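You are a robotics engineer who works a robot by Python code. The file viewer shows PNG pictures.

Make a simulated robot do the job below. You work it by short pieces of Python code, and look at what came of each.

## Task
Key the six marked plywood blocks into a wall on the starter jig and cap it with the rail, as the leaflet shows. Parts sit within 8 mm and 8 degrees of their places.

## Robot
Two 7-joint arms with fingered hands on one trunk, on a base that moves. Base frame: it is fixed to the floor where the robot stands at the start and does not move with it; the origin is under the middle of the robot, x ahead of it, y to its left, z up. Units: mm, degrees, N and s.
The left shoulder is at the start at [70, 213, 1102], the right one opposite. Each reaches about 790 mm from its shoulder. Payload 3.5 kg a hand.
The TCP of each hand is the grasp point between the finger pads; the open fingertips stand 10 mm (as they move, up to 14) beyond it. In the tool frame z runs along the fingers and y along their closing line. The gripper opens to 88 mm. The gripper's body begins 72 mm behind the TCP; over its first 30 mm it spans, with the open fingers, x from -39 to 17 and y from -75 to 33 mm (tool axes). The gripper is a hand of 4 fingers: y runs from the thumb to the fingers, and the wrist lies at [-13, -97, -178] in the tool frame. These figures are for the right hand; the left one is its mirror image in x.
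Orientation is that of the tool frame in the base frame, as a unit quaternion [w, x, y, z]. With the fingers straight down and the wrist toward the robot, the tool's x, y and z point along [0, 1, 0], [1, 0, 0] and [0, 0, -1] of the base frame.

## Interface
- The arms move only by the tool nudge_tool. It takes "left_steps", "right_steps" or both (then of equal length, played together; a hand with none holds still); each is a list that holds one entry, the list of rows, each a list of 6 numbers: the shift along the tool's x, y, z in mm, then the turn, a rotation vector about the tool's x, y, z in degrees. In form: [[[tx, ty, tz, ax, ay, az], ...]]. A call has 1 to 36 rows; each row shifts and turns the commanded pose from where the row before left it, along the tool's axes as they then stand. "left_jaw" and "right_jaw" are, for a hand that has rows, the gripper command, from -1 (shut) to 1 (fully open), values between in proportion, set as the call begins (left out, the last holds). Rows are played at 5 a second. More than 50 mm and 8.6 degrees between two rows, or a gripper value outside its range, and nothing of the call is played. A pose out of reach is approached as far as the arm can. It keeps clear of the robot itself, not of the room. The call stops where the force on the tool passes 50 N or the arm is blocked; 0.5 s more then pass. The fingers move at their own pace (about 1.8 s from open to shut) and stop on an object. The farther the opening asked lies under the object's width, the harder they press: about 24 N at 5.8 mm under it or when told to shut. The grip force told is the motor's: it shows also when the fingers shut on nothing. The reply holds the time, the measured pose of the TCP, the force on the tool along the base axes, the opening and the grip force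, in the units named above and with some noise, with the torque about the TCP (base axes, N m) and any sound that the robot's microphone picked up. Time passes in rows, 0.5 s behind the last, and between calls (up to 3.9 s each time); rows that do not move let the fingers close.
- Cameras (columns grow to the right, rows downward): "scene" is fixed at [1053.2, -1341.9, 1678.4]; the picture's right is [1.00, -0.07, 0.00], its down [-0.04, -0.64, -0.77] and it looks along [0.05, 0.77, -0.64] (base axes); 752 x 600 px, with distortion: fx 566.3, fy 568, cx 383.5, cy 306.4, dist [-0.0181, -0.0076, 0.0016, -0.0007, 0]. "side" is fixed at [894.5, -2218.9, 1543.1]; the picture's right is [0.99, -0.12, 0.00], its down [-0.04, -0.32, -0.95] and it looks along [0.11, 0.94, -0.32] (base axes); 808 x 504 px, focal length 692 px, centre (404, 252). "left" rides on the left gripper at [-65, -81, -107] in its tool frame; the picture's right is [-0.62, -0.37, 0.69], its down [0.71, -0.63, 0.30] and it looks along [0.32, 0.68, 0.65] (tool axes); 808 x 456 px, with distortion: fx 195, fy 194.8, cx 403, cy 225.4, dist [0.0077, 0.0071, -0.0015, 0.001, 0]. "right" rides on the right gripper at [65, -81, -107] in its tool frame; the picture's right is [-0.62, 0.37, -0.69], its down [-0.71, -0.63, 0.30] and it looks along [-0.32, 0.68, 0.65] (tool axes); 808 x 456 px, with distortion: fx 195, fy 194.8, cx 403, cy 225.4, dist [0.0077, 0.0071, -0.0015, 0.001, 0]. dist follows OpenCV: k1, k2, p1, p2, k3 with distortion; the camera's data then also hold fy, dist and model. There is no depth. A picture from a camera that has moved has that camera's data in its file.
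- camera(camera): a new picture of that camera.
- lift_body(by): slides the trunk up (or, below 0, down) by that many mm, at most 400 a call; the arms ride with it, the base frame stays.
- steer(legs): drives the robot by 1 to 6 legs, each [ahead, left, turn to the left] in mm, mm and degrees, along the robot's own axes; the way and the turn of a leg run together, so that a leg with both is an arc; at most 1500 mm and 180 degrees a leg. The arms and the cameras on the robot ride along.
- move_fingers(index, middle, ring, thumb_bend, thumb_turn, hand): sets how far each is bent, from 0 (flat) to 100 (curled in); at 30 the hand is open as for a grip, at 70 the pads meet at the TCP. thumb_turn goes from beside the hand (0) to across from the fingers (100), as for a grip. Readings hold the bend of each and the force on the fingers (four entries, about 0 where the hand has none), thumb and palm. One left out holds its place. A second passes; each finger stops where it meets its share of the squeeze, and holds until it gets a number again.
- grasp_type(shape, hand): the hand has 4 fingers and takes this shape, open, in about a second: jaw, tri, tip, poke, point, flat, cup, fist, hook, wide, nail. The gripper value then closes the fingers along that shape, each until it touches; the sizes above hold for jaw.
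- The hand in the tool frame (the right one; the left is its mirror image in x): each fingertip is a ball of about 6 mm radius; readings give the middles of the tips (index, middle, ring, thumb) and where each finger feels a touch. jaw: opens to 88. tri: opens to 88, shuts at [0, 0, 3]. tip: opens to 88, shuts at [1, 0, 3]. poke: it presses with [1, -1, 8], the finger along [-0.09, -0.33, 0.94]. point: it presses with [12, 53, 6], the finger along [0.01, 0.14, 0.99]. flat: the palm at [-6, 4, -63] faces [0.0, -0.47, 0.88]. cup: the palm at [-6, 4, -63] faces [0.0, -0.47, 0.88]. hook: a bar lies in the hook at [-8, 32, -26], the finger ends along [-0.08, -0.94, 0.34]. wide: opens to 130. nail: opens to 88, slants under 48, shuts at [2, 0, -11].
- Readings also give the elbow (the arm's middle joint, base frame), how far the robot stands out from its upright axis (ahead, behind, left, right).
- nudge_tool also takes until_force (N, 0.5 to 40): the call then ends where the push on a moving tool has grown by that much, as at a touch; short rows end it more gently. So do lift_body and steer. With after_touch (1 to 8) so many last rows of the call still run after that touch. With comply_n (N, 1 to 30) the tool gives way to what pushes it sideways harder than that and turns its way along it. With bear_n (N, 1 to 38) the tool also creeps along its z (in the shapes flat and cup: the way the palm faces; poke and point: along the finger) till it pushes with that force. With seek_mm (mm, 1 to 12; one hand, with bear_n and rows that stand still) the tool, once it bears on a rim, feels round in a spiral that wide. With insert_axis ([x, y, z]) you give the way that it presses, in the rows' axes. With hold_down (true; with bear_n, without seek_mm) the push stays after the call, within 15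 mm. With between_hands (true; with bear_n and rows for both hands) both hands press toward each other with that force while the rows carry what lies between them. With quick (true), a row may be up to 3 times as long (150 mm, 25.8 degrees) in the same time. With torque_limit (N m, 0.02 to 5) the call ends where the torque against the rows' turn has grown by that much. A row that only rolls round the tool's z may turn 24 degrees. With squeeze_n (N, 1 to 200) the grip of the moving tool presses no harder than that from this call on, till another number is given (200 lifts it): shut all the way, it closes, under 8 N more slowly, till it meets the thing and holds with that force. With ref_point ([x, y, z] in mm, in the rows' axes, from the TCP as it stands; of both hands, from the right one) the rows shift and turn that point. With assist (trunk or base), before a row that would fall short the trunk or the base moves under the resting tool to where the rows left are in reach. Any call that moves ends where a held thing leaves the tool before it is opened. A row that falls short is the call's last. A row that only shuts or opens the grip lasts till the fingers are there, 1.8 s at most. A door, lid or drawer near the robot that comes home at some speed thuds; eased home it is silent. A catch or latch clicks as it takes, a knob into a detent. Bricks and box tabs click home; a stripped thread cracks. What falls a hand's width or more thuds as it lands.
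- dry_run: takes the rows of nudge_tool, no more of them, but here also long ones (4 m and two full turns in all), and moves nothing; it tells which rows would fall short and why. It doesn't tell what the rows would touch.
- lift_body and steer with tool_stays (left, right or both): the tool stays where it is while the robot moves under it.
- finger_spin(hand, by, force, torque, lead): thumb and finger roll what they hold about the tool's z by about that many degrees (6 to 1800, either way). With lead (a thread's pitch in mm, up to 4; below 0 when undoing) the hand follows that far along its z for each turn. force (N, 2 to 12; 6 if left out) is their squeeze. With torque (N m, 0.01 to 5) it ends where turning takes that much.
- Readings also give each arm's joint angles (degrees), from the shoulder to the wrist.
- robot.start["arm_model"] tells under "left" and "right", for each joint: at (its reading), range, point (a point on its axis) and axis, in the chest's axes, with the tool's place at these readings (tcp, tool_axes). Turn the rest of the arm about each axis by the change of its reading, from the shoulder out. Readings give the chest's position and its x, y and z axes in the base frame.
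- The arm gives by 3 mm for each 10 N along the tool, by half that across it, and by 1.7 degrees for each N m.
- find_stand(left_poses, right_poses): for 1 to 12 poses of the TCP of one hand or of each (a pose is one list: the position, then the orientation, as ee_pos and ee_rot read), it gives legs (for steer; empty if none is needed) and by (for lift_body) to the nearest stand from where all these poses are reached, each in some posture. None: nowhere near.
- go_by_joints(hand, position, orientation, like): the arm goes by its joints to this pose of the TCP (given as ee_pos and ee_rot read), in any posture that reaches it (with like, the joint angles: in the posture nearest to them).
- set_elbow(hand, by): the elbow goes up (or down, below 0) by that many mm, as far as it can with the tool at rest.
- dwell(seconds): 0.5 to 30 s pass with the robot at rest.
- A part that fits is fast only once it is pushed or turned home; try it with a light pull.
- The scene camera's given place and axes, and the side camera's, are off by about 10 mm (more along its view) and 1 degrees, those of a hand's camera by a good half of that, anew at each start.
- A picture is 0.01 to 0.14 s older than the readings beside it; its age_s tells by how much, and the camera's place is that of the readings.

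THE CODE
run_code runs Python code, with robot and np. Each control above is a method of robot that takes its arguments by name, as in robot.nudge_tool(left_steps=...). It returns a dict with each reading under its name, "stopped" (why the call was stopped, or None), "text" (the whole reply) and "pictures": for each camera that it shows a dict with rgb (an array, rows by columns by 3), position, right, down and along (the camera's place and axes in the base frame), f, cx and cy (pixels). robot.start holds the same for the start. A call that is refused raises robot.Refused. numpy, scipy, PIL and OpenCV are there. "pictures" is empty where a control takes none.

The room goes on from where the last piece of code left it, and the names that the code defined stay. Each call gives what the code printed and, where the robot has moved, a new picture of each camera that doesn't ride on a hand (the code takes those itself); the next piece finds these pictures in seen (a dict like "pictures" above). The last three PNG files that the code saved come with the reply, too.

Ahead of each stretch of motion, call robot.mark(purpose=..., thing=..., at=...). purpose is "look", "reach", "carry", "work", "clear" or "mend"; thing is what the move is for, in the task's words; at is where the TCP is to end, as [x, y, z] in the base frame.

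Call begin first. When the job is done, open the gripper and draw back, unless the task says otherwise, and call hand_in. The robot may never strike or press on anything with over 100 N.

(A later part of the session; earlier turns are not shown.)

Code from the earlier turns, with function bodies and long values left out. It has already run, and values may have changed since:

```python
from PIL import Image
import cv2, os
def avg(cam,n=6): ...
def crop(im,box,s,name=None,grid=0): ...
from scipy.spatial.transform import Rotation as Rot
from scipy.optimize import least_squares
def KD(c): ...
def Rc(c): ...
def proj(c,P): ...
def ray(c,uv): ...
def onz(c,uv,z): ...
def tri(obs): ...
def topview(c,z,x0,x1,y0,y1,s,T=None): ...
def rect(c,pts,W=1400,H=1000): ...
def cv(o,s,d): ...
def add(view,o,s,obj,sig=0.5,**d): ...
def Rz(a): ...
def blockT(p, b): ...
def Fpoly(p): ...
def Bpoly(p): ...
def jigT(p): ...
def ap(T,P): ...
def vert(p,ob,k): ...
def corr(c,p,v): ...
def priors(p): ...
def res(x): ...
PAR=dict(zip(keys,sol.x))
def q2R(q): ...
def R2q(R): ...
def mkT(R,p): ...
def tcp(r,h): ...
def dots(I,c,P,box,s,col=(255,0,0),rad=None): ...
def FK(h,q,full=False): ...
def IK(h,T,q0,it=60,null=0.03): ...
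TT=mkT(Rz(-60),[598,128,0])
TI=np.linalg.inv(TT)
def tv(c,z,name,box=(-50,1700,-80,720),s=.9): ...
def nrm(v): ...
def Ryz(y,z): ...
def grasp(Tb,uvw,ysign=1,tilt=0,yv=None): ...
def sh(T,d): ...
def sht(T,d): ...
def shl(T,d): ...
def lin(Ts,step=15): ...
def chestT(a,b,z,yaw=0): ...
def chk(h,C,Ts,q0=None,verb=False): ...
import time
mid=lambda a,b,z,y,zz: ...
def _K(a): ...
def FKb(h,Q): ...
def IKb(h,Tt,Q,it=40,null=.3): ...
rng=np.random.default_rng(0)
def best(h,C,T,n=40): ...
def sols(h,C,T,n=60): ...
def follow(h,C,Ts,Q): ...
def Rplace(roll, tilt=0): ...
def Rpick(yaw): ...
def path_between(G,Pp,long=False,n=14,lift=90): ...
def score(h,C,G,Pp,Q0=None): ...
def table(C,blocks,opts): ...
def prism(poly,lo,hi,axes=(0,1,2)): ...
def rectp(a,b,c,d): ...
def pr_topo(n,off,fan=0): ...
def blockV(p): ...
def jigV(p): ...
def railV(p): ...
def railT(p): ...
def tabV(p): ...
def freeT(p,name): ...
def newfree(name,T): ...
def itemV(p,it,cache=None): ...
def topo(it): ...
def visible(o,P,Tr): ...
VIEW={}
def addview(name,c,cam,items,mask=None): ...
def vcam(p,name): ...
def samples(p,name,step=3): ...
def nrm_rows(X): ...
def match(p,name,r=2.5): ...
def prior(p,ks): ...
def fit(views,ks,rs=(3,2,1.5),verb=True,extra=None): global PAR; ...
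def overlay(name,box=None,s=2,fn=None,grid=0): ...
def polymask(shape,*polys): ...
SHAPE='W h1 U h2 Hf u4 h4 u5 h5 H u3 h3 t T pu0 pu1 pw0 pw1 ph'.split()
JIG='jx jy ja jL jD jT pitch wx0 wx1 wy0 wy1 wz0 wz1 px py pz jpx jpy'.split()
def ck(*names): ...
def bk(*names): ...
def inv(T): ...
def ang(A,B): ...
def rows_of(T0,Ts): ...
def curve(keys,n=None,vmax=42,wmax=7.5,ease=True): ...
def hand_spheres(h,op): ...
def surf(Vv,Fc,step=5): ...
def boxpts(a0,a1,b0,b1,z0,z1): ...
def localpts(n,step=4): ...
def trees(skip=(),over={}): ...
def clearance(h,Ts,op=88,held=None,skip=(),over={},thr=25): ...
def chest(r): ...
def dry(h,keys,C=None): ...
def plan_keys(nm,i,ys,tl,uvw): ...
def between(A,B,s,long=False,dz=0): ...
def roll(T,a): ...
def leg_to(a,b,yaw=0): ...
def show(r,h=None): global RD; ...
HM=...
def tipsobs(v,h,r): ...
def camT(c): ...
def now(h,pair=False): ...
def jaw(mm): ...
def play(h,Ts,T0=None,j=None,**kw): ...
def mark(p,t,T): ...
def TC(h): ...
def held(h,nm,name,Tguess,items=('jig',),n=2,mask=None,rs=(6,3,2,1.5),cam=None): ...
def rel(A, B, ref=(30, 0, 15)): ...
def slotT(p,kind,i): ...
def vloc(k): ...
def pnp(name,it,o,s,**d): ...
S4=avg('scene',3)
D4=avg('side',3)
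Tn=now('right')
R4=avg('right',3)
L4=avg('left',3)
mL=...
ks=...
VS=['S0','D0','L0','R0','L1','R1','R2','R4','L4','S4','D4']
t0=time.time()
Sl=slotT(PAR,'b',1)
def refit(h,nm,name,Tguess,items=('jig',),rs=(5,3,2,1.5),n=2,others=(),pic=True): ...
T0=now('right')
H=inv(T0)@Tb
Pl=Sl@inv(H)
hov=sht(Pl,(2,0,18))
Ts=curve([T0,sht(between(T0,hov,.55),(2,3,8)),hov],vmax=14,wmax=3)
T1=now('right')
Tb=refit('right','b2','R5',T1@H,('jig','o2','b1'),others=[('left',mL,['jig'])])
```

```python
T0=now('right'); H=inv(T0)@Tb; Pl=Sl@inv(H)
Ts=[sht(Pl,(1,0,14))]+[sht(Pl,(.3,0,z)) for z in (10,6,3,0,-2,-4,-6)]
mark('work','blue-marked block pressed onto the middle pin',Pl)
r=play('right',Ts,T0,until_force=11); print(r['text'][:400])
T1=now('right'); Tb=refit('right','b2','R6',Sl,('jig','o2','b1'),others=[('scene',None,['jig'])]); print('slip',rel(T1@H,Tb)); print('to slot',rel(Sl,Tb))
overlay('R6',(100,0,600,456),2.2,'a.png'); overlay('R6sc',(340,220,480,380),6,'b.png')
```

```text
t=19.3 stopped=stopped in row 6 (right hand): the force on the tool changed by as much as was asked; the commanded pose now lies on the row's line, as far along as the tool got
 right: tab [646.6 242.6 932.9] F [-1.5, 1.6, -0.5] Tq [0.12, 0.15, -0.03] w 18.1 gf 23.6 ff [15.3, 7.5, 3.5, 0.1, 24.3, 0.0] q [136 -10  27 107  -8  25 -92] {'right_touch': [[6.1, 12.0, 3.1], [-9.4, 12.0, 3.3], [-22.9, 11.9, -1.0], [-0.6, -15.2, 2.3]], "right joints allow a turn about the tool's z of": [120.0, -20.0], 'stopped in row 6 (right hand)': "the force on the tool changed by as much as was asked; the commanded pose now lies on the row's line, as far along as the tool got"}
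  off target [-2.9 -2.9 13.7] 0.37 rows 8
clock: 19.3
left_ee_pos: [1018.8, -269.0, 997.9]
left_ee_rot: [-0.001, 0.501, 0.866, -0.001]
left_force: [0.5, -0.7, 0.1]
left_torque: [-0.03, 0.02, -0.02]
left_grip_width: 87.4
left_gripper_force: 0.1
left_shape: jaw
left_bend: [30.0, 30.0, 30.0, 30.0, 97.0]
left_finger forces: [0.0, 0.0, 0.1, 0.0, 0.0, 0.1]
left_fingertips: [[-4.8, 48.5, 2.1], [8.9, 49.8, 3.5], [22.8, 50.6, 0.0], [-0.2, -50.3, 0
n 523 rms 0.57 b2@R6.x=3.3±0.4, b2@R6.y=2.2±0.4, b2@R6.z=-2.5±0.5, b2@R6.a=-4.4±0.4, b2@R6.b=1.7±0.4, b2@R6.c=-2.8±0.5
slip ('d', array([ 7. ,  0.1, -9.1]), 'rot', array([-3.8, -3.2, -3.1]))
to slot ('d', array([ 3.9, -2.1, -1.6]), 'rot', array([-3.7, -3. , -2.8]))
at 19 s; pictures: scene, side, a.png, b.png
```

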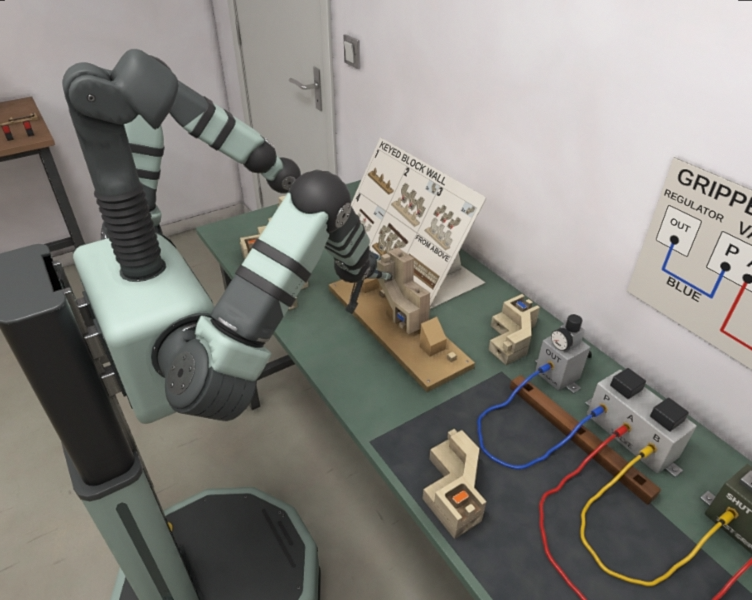

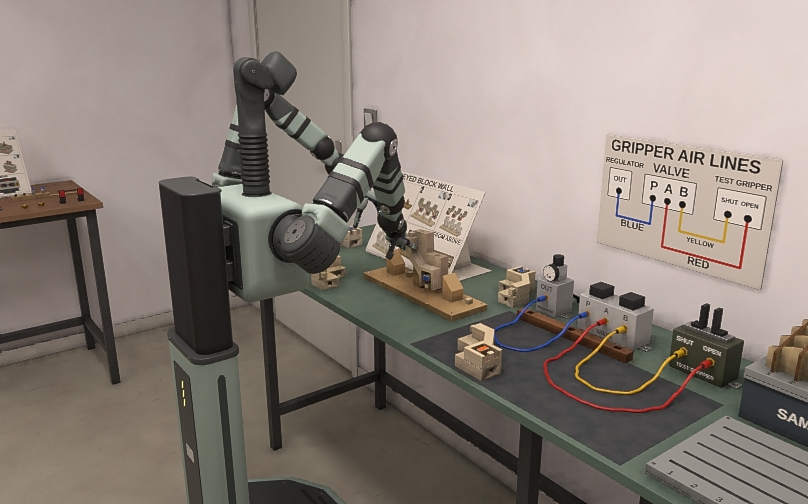

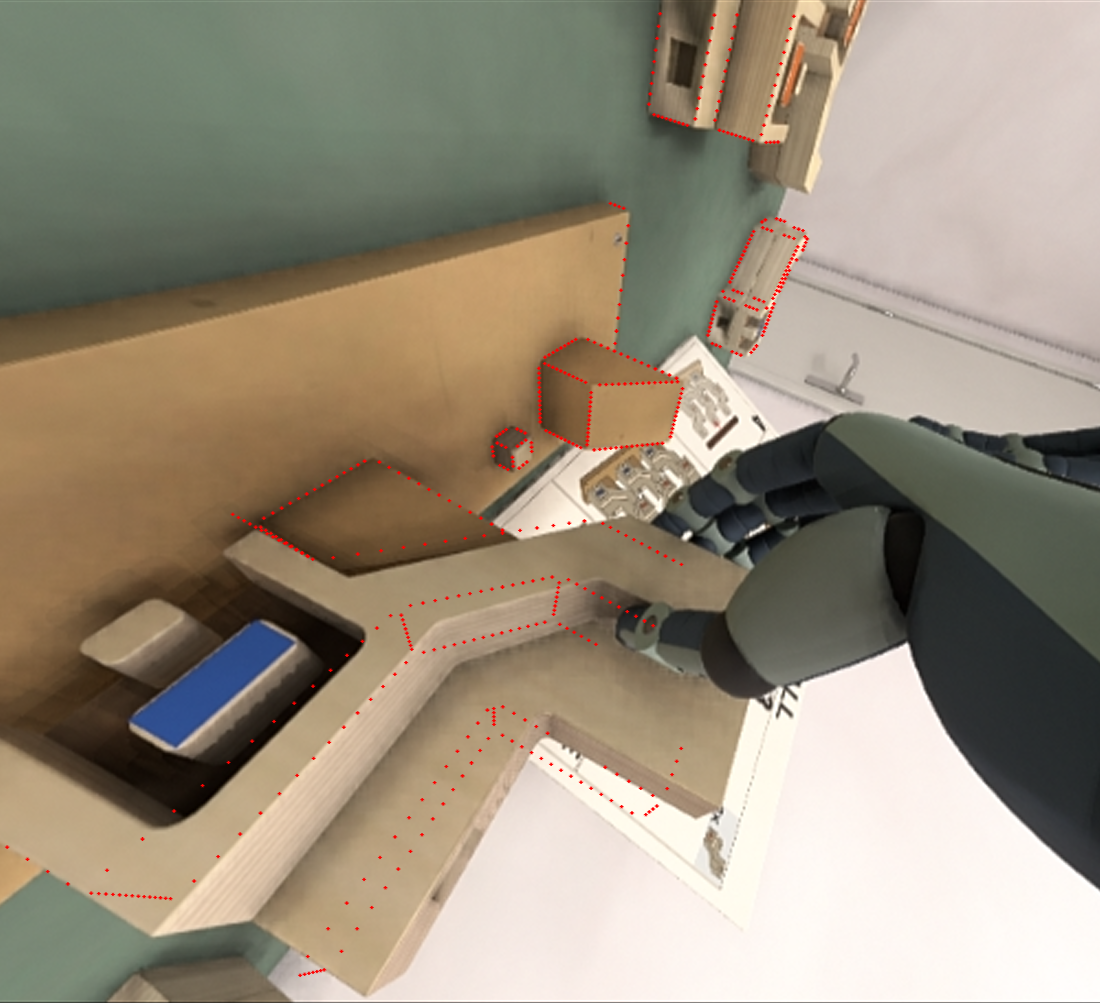

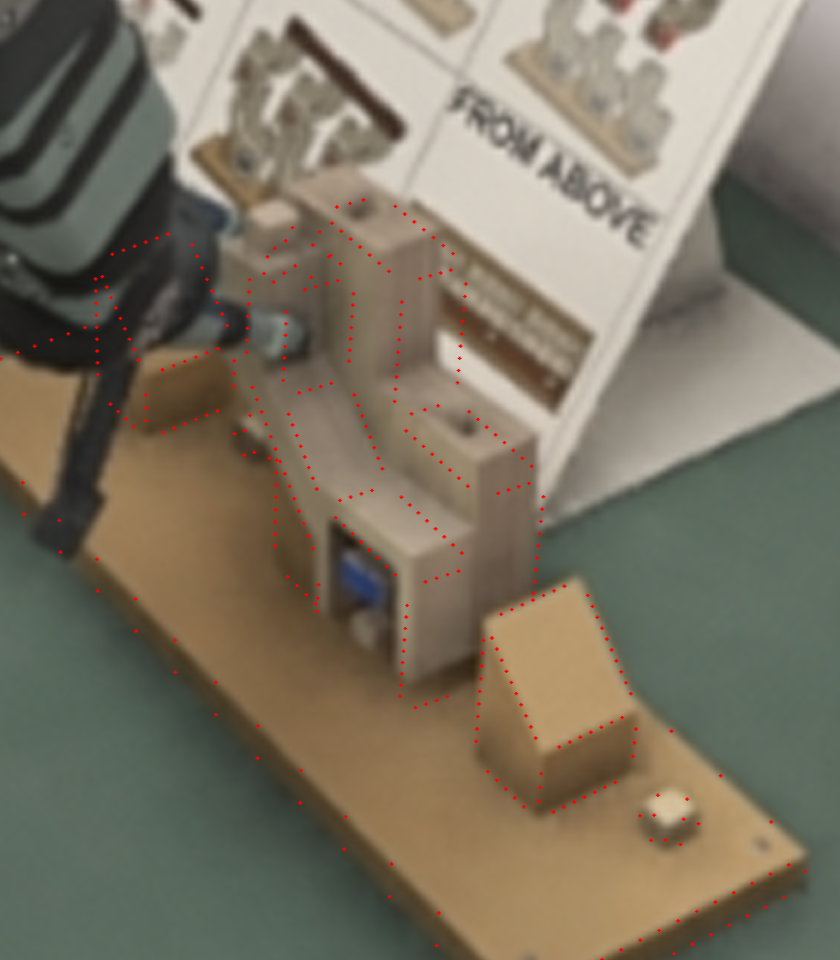

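```python
def quickfit(name,it,T,rs=(6,4,2.5,1.5)):
    """one view, one free item; returns pose and score"""
    v=VIEW[name]; keep=v['items']; v['items']=[it]; c=vcam(PAR,name); cen=np.array([60,70,29.]) if not it.startswith('rail') else np.array([170,12,10.])
    Vl=railV(PAR) if it.startswith('rail') else blockV(PAR)
    for r in rs:
        newfree(it,T); m=match(PAR,name,r).get(it)
        if m is None or len(m[0])<12: v['items']=keep; return T,0
        Pl_=Vl[m[0]]*(1-m[2])+Vl[m[1]]*m[2]
        for k in range(3):
            P=ap(T,Pl_); cw=ap(T,cen); uv=proj(c,P); e=((uv-m[3])*m[4]).sum(1)
            g=np.stack([((proj(c,P+d*.1)-uv)*m[4]).sum(1)*10 for d in np.eye(3)],1); J=np.c_[g,np.cross(P-cw,g)]
            w=m[5]/(1+(e/(r*.4))**2); A=J.T@(J*w[:,None])+np.diag([.05]*3+[150]*3); d=-np.linalg.solve(A,J.T@(w*e))
            dR=Rot.from_rotvec(d[3:]).as_matrix(); T=mkT(dR@T[:3,:3],cw+dR@(T[:3,3]-cw)+d[:3])
    newfree(it,T); sm=samples(PAR,name).get(it); m=match(PAR,name,1.5).get(it); v['items']=keep
    if m is None: return T,0
    P=ap(T,Vl[m[0]]*(1-m[2])+Vl[m[1]]*m[2]); e=((proj(c,P)-m[3])*m[4]).sum(1)
    return T,float((np.exp(-.5*(e/.6)**2)*(.5+.5*m[5])).sum()/len(sm[0]))
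def multifit(name,it,guesses,pivot,n=24,sa=4,sp=2.5,good=.62):
    res=[]
    for k in range(n):
        T=guesses[k%len(guesses)]
        if k>=len(guesses):
            if res and k%2: T=max(res,key=lambda x:x[1])[0]
            dR=Rot.from_rotvec(np.radians(rng.normal(0,sa,3))).as_matrix(); T=mkT(dR@T[:3,:3],pivot+dR@(T[:3,3]-pivot)+rng.normal(0,sp,3))
        res.append(quickfit(name,it,T))
        if res[-1][1]>good and k>=len(guesses)-1: break
    T,s=max(res,key=lambda x:x[1]); newfree(it,T); print('score',round(s,2),'of',len(res),np.round(sorted([x[1] for x in res])[::-1][:5],2).tolist()); return T
t0=time.time()
Tb=multifit('R6','b2@R6',[T1@H],T1[:3,3]); fit(['R6','R6sc'],ck('b2@R6.','R6:'),rs=(2,1.5)); Tb=freeT(PAR,'b2@R6'); print(time.time()-t0)
print('slip',rel(T1@H,Tb)); print('to slot',rel(Sl,Tb))
overlay('R6',(100,0,600,456),2.2,'a.png'); overlay('R6sc',(340,220,480,380),6,'b.png')
```

```text
score 0.67 of 19 [0.67, 0.36, 0.34, 0.31, 0.31]
n 666 rms 0.51 b2@R6.x=-0.3±0.3, b2@R6.y=-0.4±0.3, b2@R6.z=-0.0±0.3, b2@R6.a=-0.2±0.1, b2@R6.b=0.3±0.2, b2@R6.c=0.1±0.3
3.387037754058838
slip ('d', array([3.3, 2.6, 6.2]), 'rot', array([-0.6, -3.8,  1.9]))
to slot ('d', array([ 0.2,  0.4, 13.7]), 'rot', array([-0.4, -3.6,  2.2]))
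at 19 s; pictures: a.png, b.png
```

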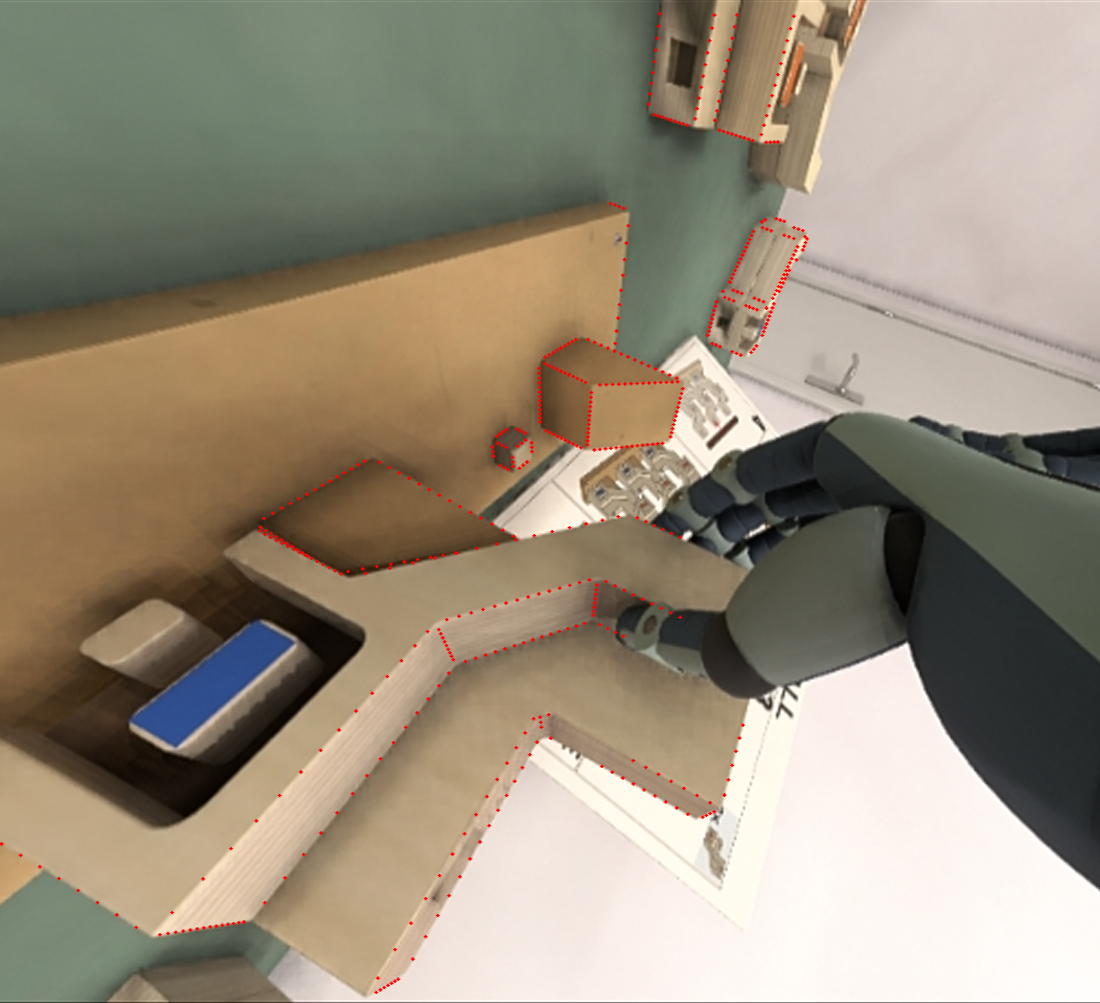

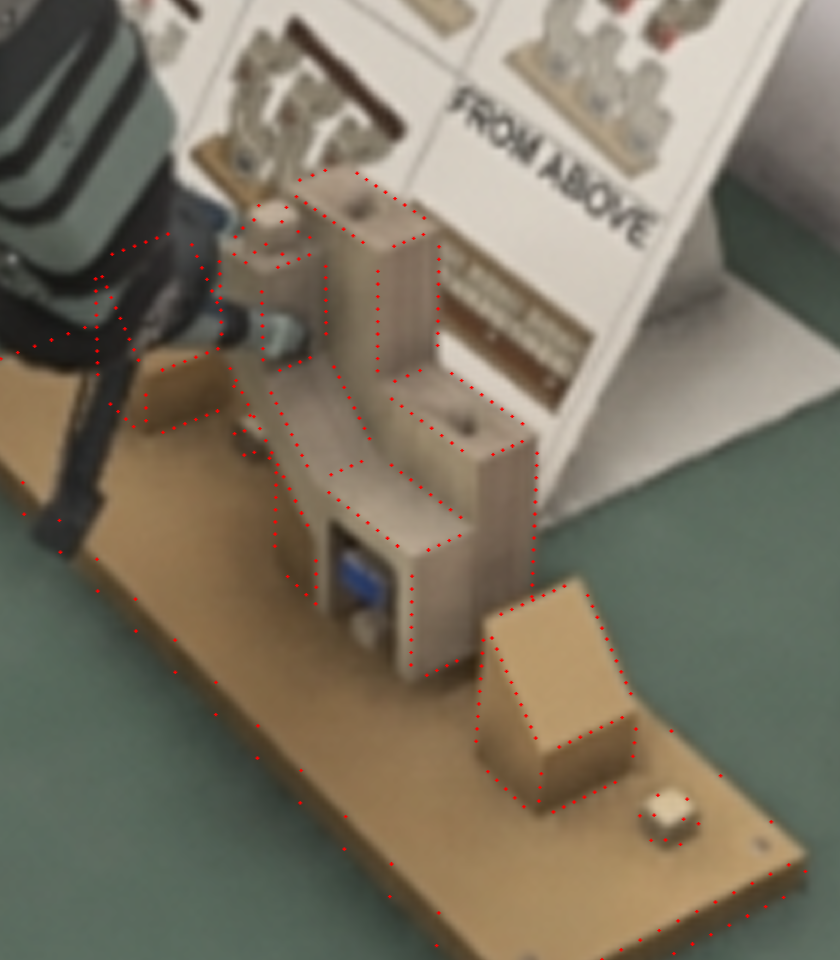

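```python
def face(view,Tb_,O,ex,ey,W,Hh,s=7,m=6):
    c=vcam(PAR,view); xs=np.arange(-m,W+m,1/s); ys=np.arange(Hh+m,-m,-1/s); X,Y=np.meshgrid(xs,ys)
    P=ap(Tb_,np.array(O)+X.reshape(-1,1)*np.array(ex)+Y.reshape(-1,1)*np.array(ey)); uv=proj(c,P).astype(np.float32)
    I=cv2.remap(VIEW[view]['c']['rgb'],uv[:,0].reshape(X.shape),uv[:,1].reshape(X.shape),cv2.INTER_CUBIC)
    I=np.clip(255*(I/255.)**.7,0,255).astype(np.uint8)
    for x in range(0,W+1,15):
        for y in range(0,Hh+1,15): cv2.drawMarker(I,(int((x+m)*s),int((Hh+m-y)*s)),(255,0,0),0,7)
    o=ap(inv(Tb_),c['position'])-np.array(O)-np.array(ex)*30-np.array(ey)*15; cv2.putText(I,view+' %.0f %.0f %.0f'%tuple(o),(5,18),0,.6,(0,0,255),2)
    return I
Bt=lambda n: blockT(PAR,n)
ims=[face(v,Bt(n),(0,0,0),(1,0,0),(0,0,1),60,60) for v,n in [('S0','o1'),('D0','o3'),('S0','b1'),('R2','b1'),('R4','b1'),('D0','o1')]]
Image.fromarray(np.vstack([np.hstack(ims[:3]),np.hstack(ims[3:])])).save('a.png')
ims=[face(v,Bt(n),O,(1,0,0),(0,0,1),60,30) for v,n,O in [('R2','o2',(0,89,0)),('R4','o2',(0,89,0)),('R6','o2',(0,89,0)),('R2','o2',(60,149,0)),('R3','b3',(60,149,0)),('R3','o2',(0,89,0))]]
Image.fromarray(np.vstack([np.hstack(ims[:3]),np.hstack(ims[3:])])).save('b.png')
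Image.fromarray(np.hstack([crop(VIEW['R6']['c'],(410,90,480,170),8),crop(VIEW['R2']['c'],(170,90,240,170),8)])).save('c.png')
```

```text
at 19 s; pictures: a.png, b.png, c.png
```

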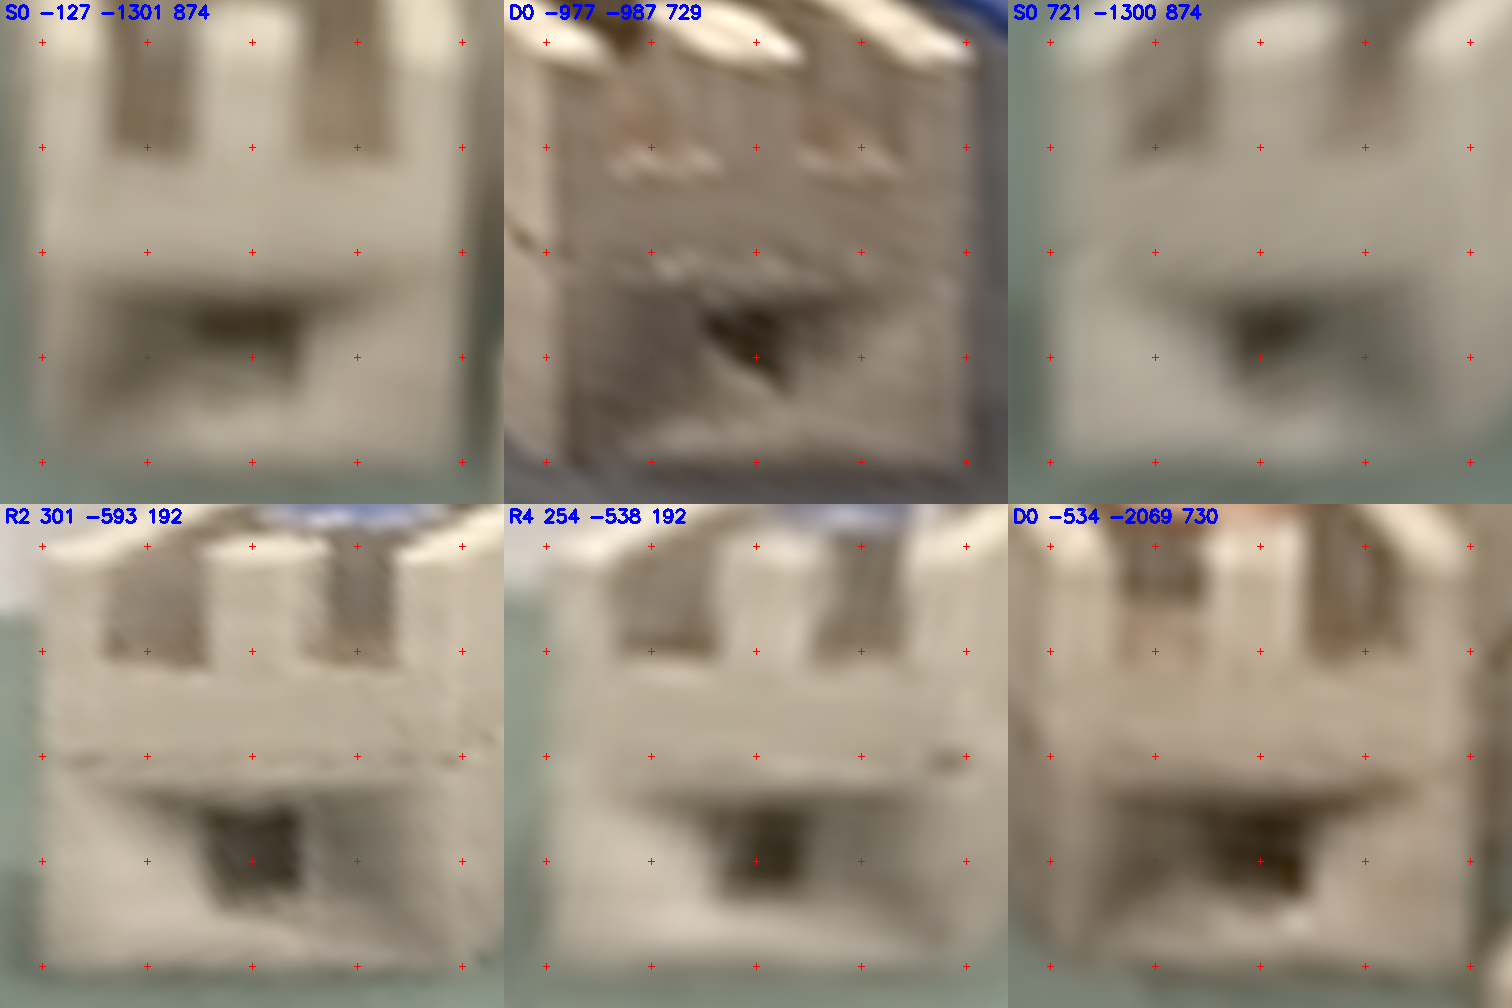

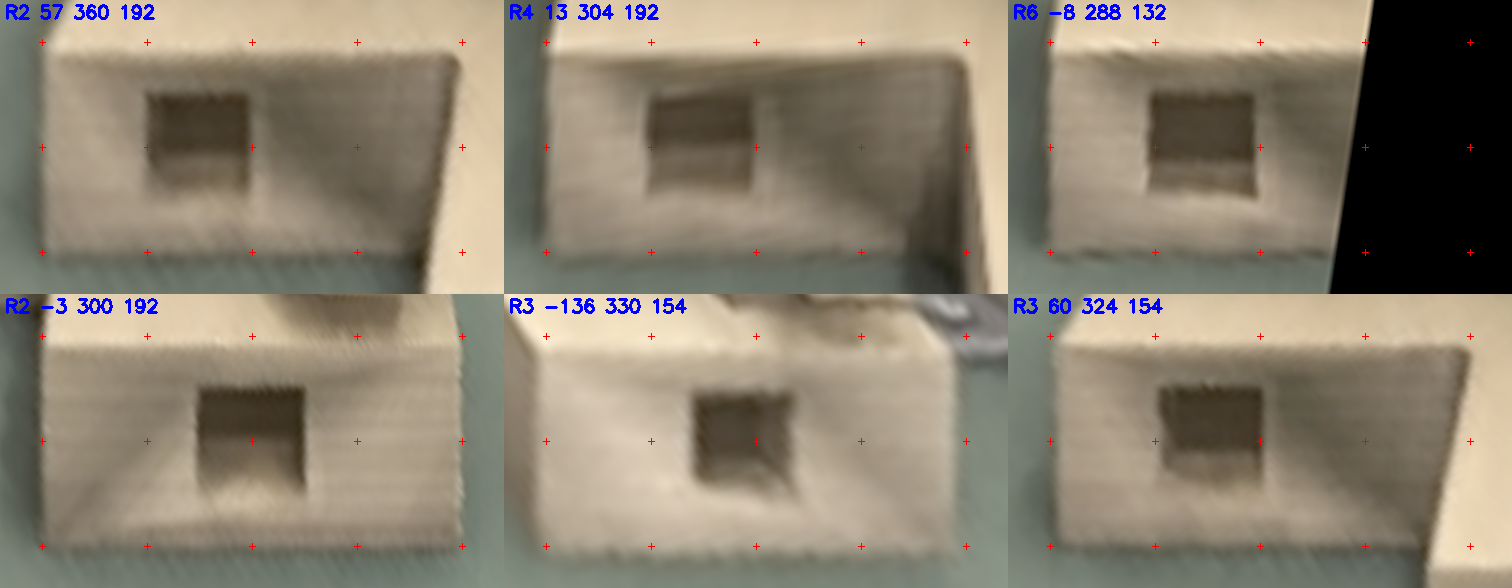

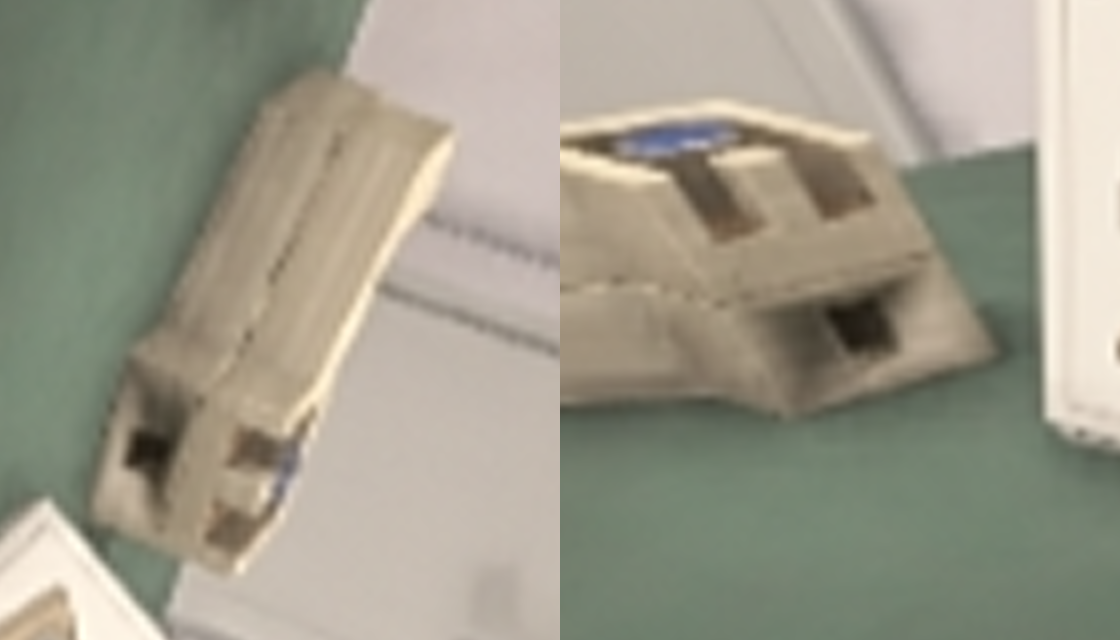

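```python
r=show(robot.dwell(seconds=1),'right')
def tabF(r,h): return TI[:3,:3]@np.array(r.get(h+'_mean force',r[h+'_force'])),TI[:3,:3]@np.array(r[h+'_torque'])*1000
print(tabF(r,'right'))
R7=avg('right',6); L7=avg('left',4); S7=avg('scene',6); D7=avg('side',6)
newfree('b2@R7',Tb)
mL7=np.maximum(HM['left'],polymask((456,808),[(470,0),(808,0),(808,15),(680,30),(640,85),(565,105),(470,205),(410,170),(420,100)]))
addview('R7',R7,'R0',['b2@R7','jig','o2','b1'],HM['right']); addview('L7',L7,'L0',['b2@R7','jig'],mL7)
addview('S7',S7,'S0',['b2@R7','jig'],polymask((600,752),[(300,180),(378,232),(380,276),(365,285),(350,315),(300,300)])); addview('D7',D7,'D0',['b2@R7','jig'],polymask((504,808),[(370,180),(408,215),(408,250),(380,265)]))
for vs in (['R7'],['L7'],['S7','D7'],['R7','L7','S7','D7']):
    newfree('b2@R7',Tb); fit(vs,ck('b2@R7.',*[v+':' for v in vs if v[0] in 'RL']),rs=(2,1.5),verb=False); print(vs,rel(Sl,freeT(PAR,'b2@R7')))
Tb=freeT(PAR,'b2@R7')
overlay('L7',(440,60,640,240),6,'a.png'); Image.fromarray(np.hstack([crop(S7,(380,290,450,350),10),crop(D7,(400,250,470,310),10)])).save('b.png')
crop(R7,(150,190,350,330),7,'c.png')
```

```text
t=20.3 stopped=None
 right: tab [646.4 242.5 933.1] F [-1.1, 1.7, 1.3] Tq [0.09, 0.05, 0.03] w 18.1 gf 24.1 ff [15.0, 7.5, 3.2, 0.0, 23.8, 0.0] q [136 -10  27 107  -8  25 -92] {'left_mean force': [0.15, -0.39, 0.02], 'right_mean force': [-1.52, 1.67, 0.27], 'right_touch': [[7.0, 11.8, 3.3], [-8.1, 11.8, 3.0], [-22.6, 11.9, -0.3], [-0.7, -15.0, 2.4]]}
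(array([-2.2, -0.5,  0.3]), array([  1.7, 102.9,  30. ]))
['R7'] ('d', array([ 0.1,  0.4, 13.8]), 'rot', array([-0.1, -3.6,  2.1]))
['L7'] ('d', array([-4.2, -4.4, 16.5]), 'rot', array([-1.9, -3.1,  5.1]))
['S7', 'D7'] ('d', array([ 1.1, -1. , 14.2]), 'rot', array([-0.6, -3.2,  2.6]))
['R7', 'L7', 'S7', 'D7'] ('d', array([ 0.2,  0.3, 13.8]), 'rot', array([-0.2, -3.6,  2.1]))
at 20 s; pictures: scene, side, a.png, b.png, c.png
```

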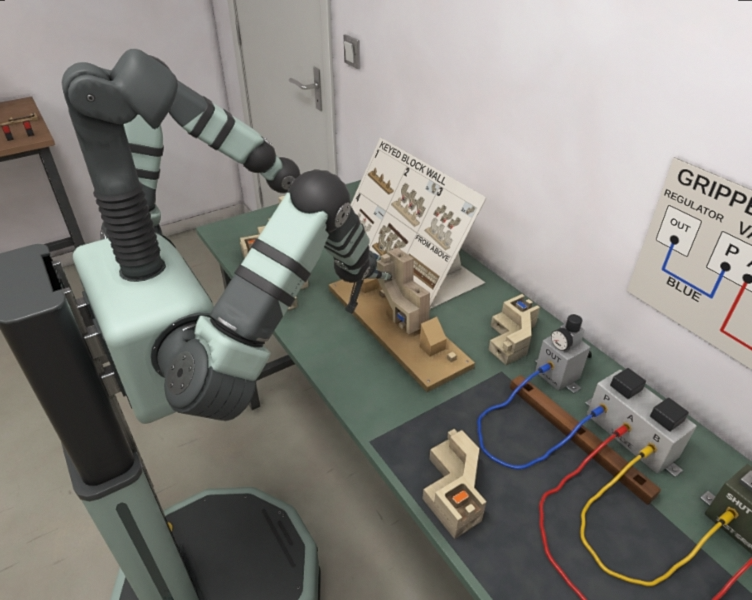

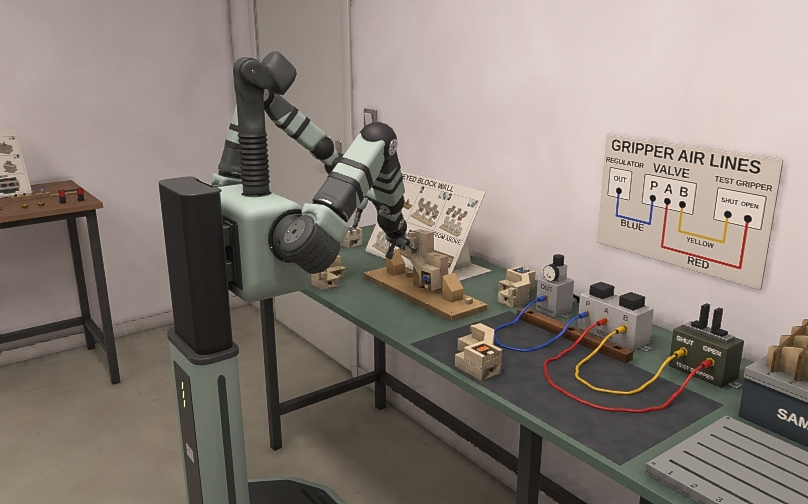

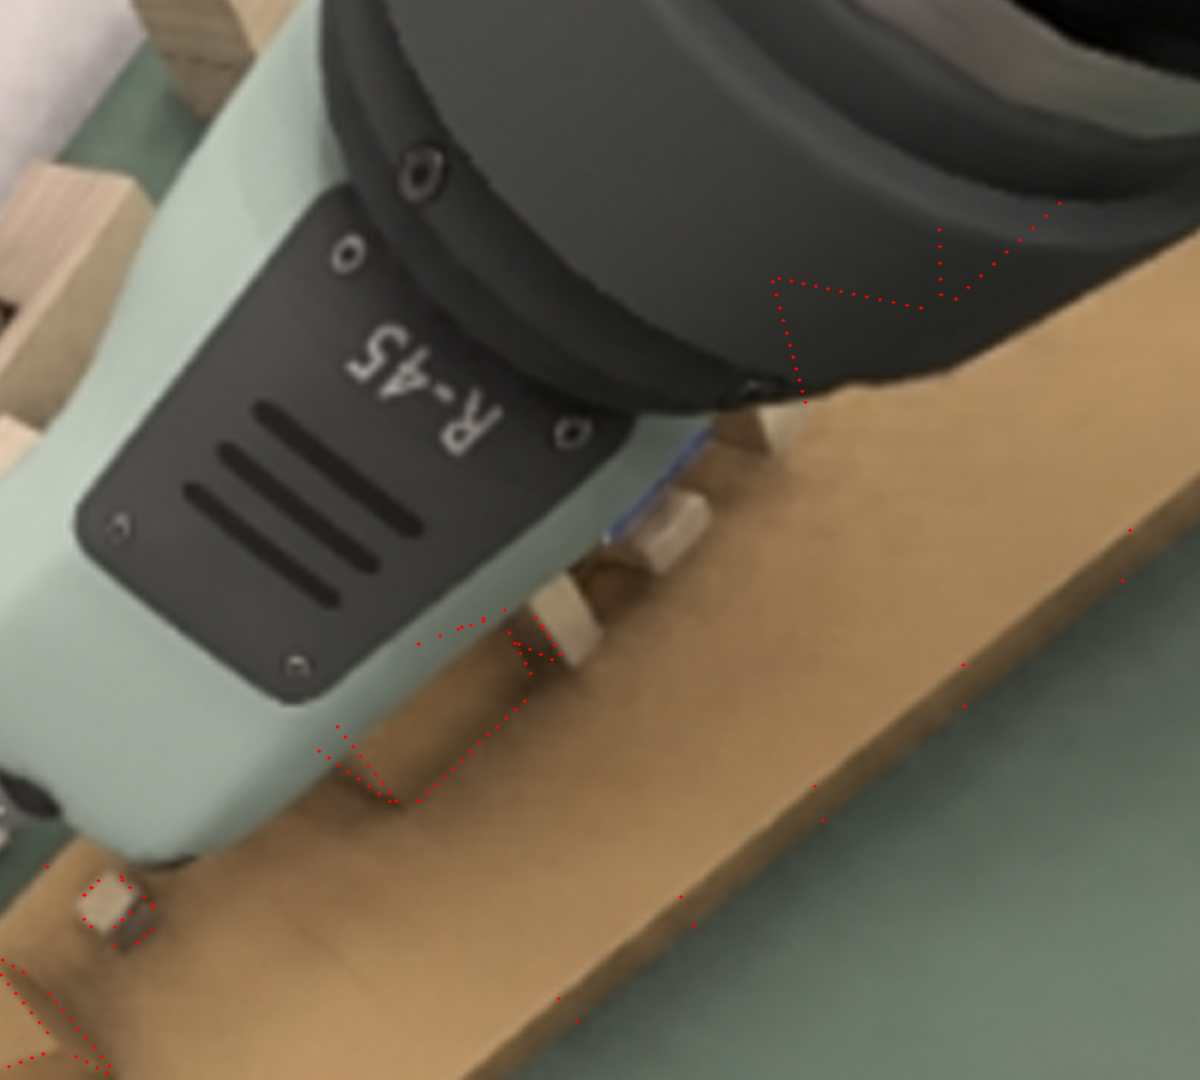

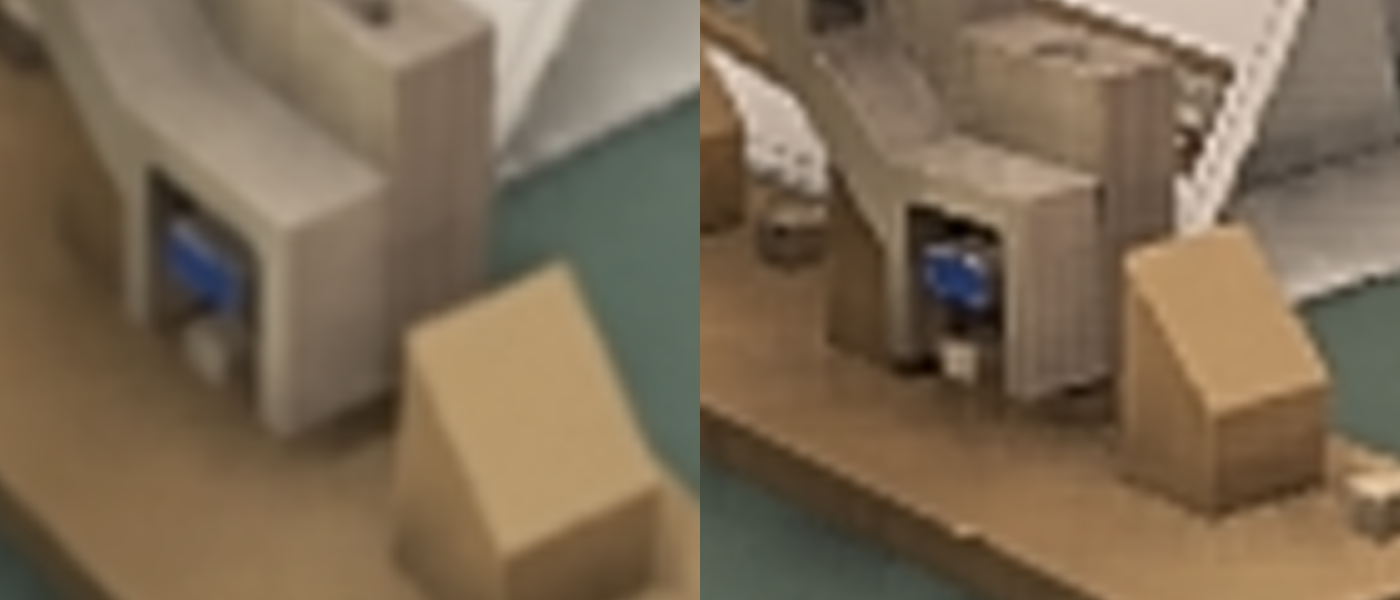

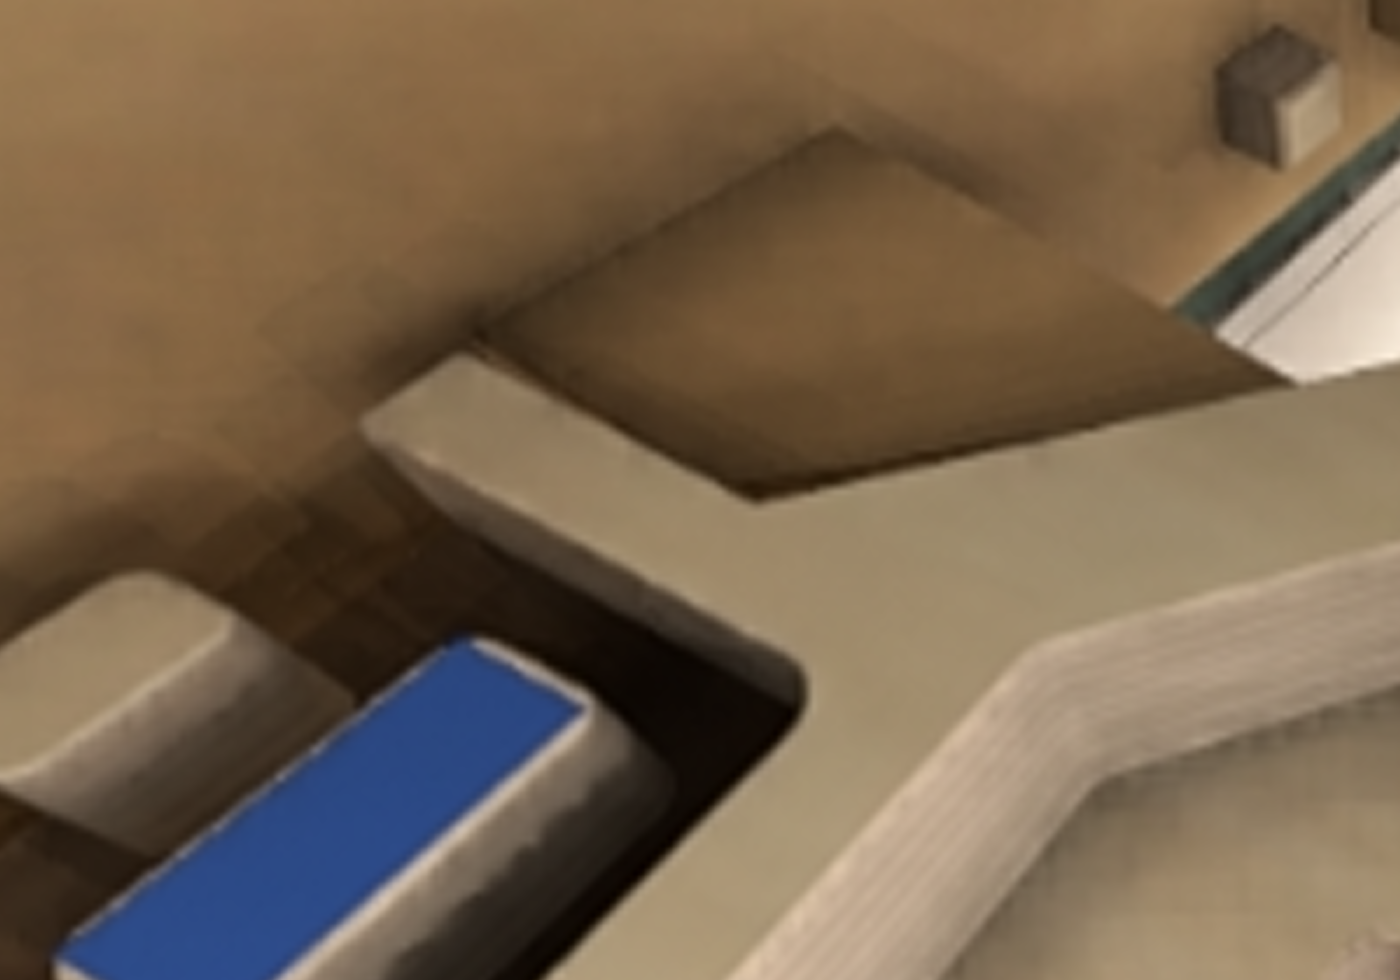

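```python
SOCK=np.array([30,0,14.6]); SW=14.6; Sl=slotT(PAR,'b',1)
def rel(A,B,ref=SOCK): return 'd',TI[:3,:3]@(ap(B,ref)-ap(A,ref)),'rot',TI[:3,:3]@np.degrees(Rot.from_matrix(B[:3,:3]@A[:3,:3].T).as_rotvec())
def posed(Sl,d,rot,ref=SOCK):
    dR=Rot.from_rotvec(TT[:3,:3]@np.radians(rot)).as_matrix(); c=ap(Sl,ref)
    return mkT(dR@Sl[:3,:3],c+dR@(Sl[:3,3]-c)+TT[:3,:3]@np.array(d,float))
NV=[10]
def look(h,nm,guesses,Sl,items=('jig',),n=2,others=(),good=.6):
    NV[0]+=1; name=h[0].upper()+str(NV[0]); c=avg(h,n); it=nm+'@'+name; newfree(it,guesses[0])
    addview(name,c,'R0' if h=='right' else 'L0',[it]+list(items),HM[h]); Tt=camT(c)@inv(TC(h))
    multifit(name,it,guesses,Tt[:3,3],n=40,good=good); vs=[name]; kk=ck(it+'.',name+':')
    for cam,mask,its in others:
        nn=name+cam[:2]; addview(nn,avg(cam,n),{'left':'L0','right':'R0','scene':'S0','side':'D0'}[cam],[it]+list(its),mask); vs.append(nn)
        if cam in('left','right'): kk+=ck(nn+':')
    fit(vs,kk,rs=(2,1.5),verb=False); T=freeT(PAR,it); print(name,'to slot',rel(Sl,T),'TCP in part',ap(inv(T),Tt[:3,3])); return T,Tt,name
T0=now('right'); H=inv(T0)@Tb; print(rel(Sl,Tb))
_,d0,_,r0=rel(Sl,Tb)
Ts=[posed(Sl,d0+np.array([0,0,-1.0])*s,r0*(1-s))@inv(H) for s in np.linspace(0,1,6)[1:]]
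r=play('right',Ts,T0); print(tabF(r,'right'))
Tb,T1,vn=look('right','b2',[now('right')@H],Sl,('jig','o2','b1'))
```

```text
('d', array([ 0.2,  0. , 13.8]), 'rot', array([-0.2, -3.6,  2.1]))
t=21.8 stopped=None
 right: tab [653.8 246.2 932.2] F [1.6, -1.6, -3.5] Tq [-0.03, 0.0, 0.05] w 18.0 gf 23.6 ff [13.8, 7.1, 2.0, 0.0, 24.5, 0.0] q [136  -8  27 108  -9  28 -92] {'right_touch': [[2.3, 12.3, 2.6], [-8.3, 10.9, 3.3], [-22.2, 10.1, 0.2], [1.2, -16.0, 1.6]], "right joints allow a turn about the tool's z of": [120.0, -30.0]}
  off target [ 2.9  0.8 -4. ] 0.41 rows 5
(array([ 2.2,  0.6, -3.5]), array([-15., -26.,  50.]))
score 0.73 of 2 [0.73, 0.25]
R11 to slot ('d', array([-0.2,  0. ,  6.5]), 'rot', array([ 1.2,  2.8, -2. ])) TCP in part [107.7 105.2  50.2]
at 22 s; pictures: scene, side
```

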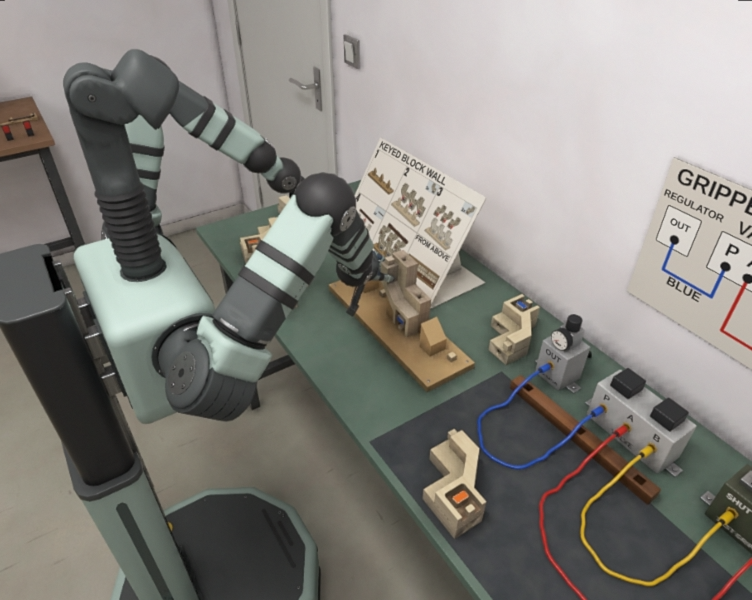

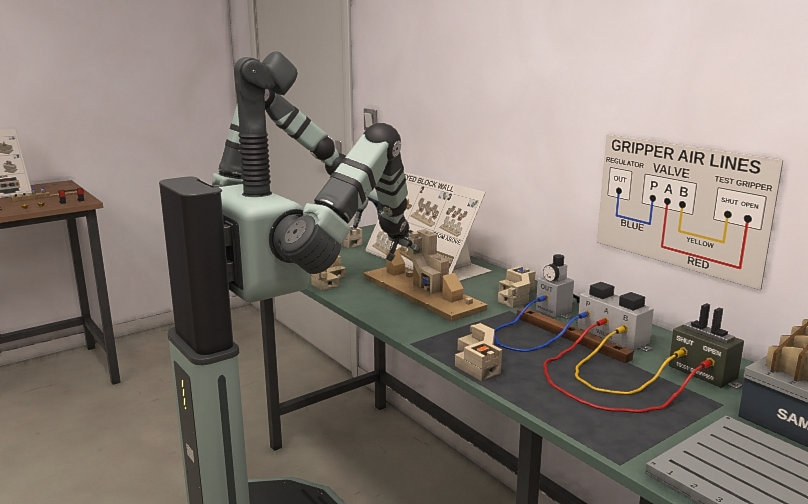

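```python
T0=now('right'); H=inv(T0)@Tb; _,d0,_,r0=rel(Sl,Tb)
Ts=[posed(Sl,(0,0,z),r0*s)@inv(H) for z,s in [(5,.6),(3,.25),(1,0),(-1,0),(-3,0),(-5,0)]]
r=play('right',Ts,T0,until_force=12); print(tabF(r,'right'))
Tb,T1,vn=look('right','b2',[now('right')@H,Sl],Sl,('jig','o2','b1'))
overlay(vn,(100,0,600,456),2.2,'a.png')
```

```text
t=23.4 stopped=None
 right: tab [648.3 245.7 923.4] F [1.1, -3.4, 5.5] Tq [0.02, 0.03, -0.06] w 18.2 gf 24.1 ff [13.4, 7.1, 2.6, 0.0, 25.8, 0.1] q [134 -10  26 106  -9  26 -93] {'right_touch': [[2.0, 12.2, 3.2], [-7.4, 11.4, 3.2], [-22.4, 10.7, -0.1], [-0.1, -16.2, 2.2]], "right joints allow a turn about the tool's z of": [130.0, -30.0]}
  off target [-0.6 -0.2  5.1] 0.59 rows 6
(array([ 3.5, -0.7,  5.5]), array([-16. ,  32.3, -60. ]))
score 0.77 of 2 [0.77, 0.77]
R12 to slot ('d', array([ 0.6, -0.4,  1.7]), 'rot', array([ 0.1, -0.5, -0.7])) TCP in part [107.5 104.3  50.8]
at 23 s; pictures: scene, side, a.png
```

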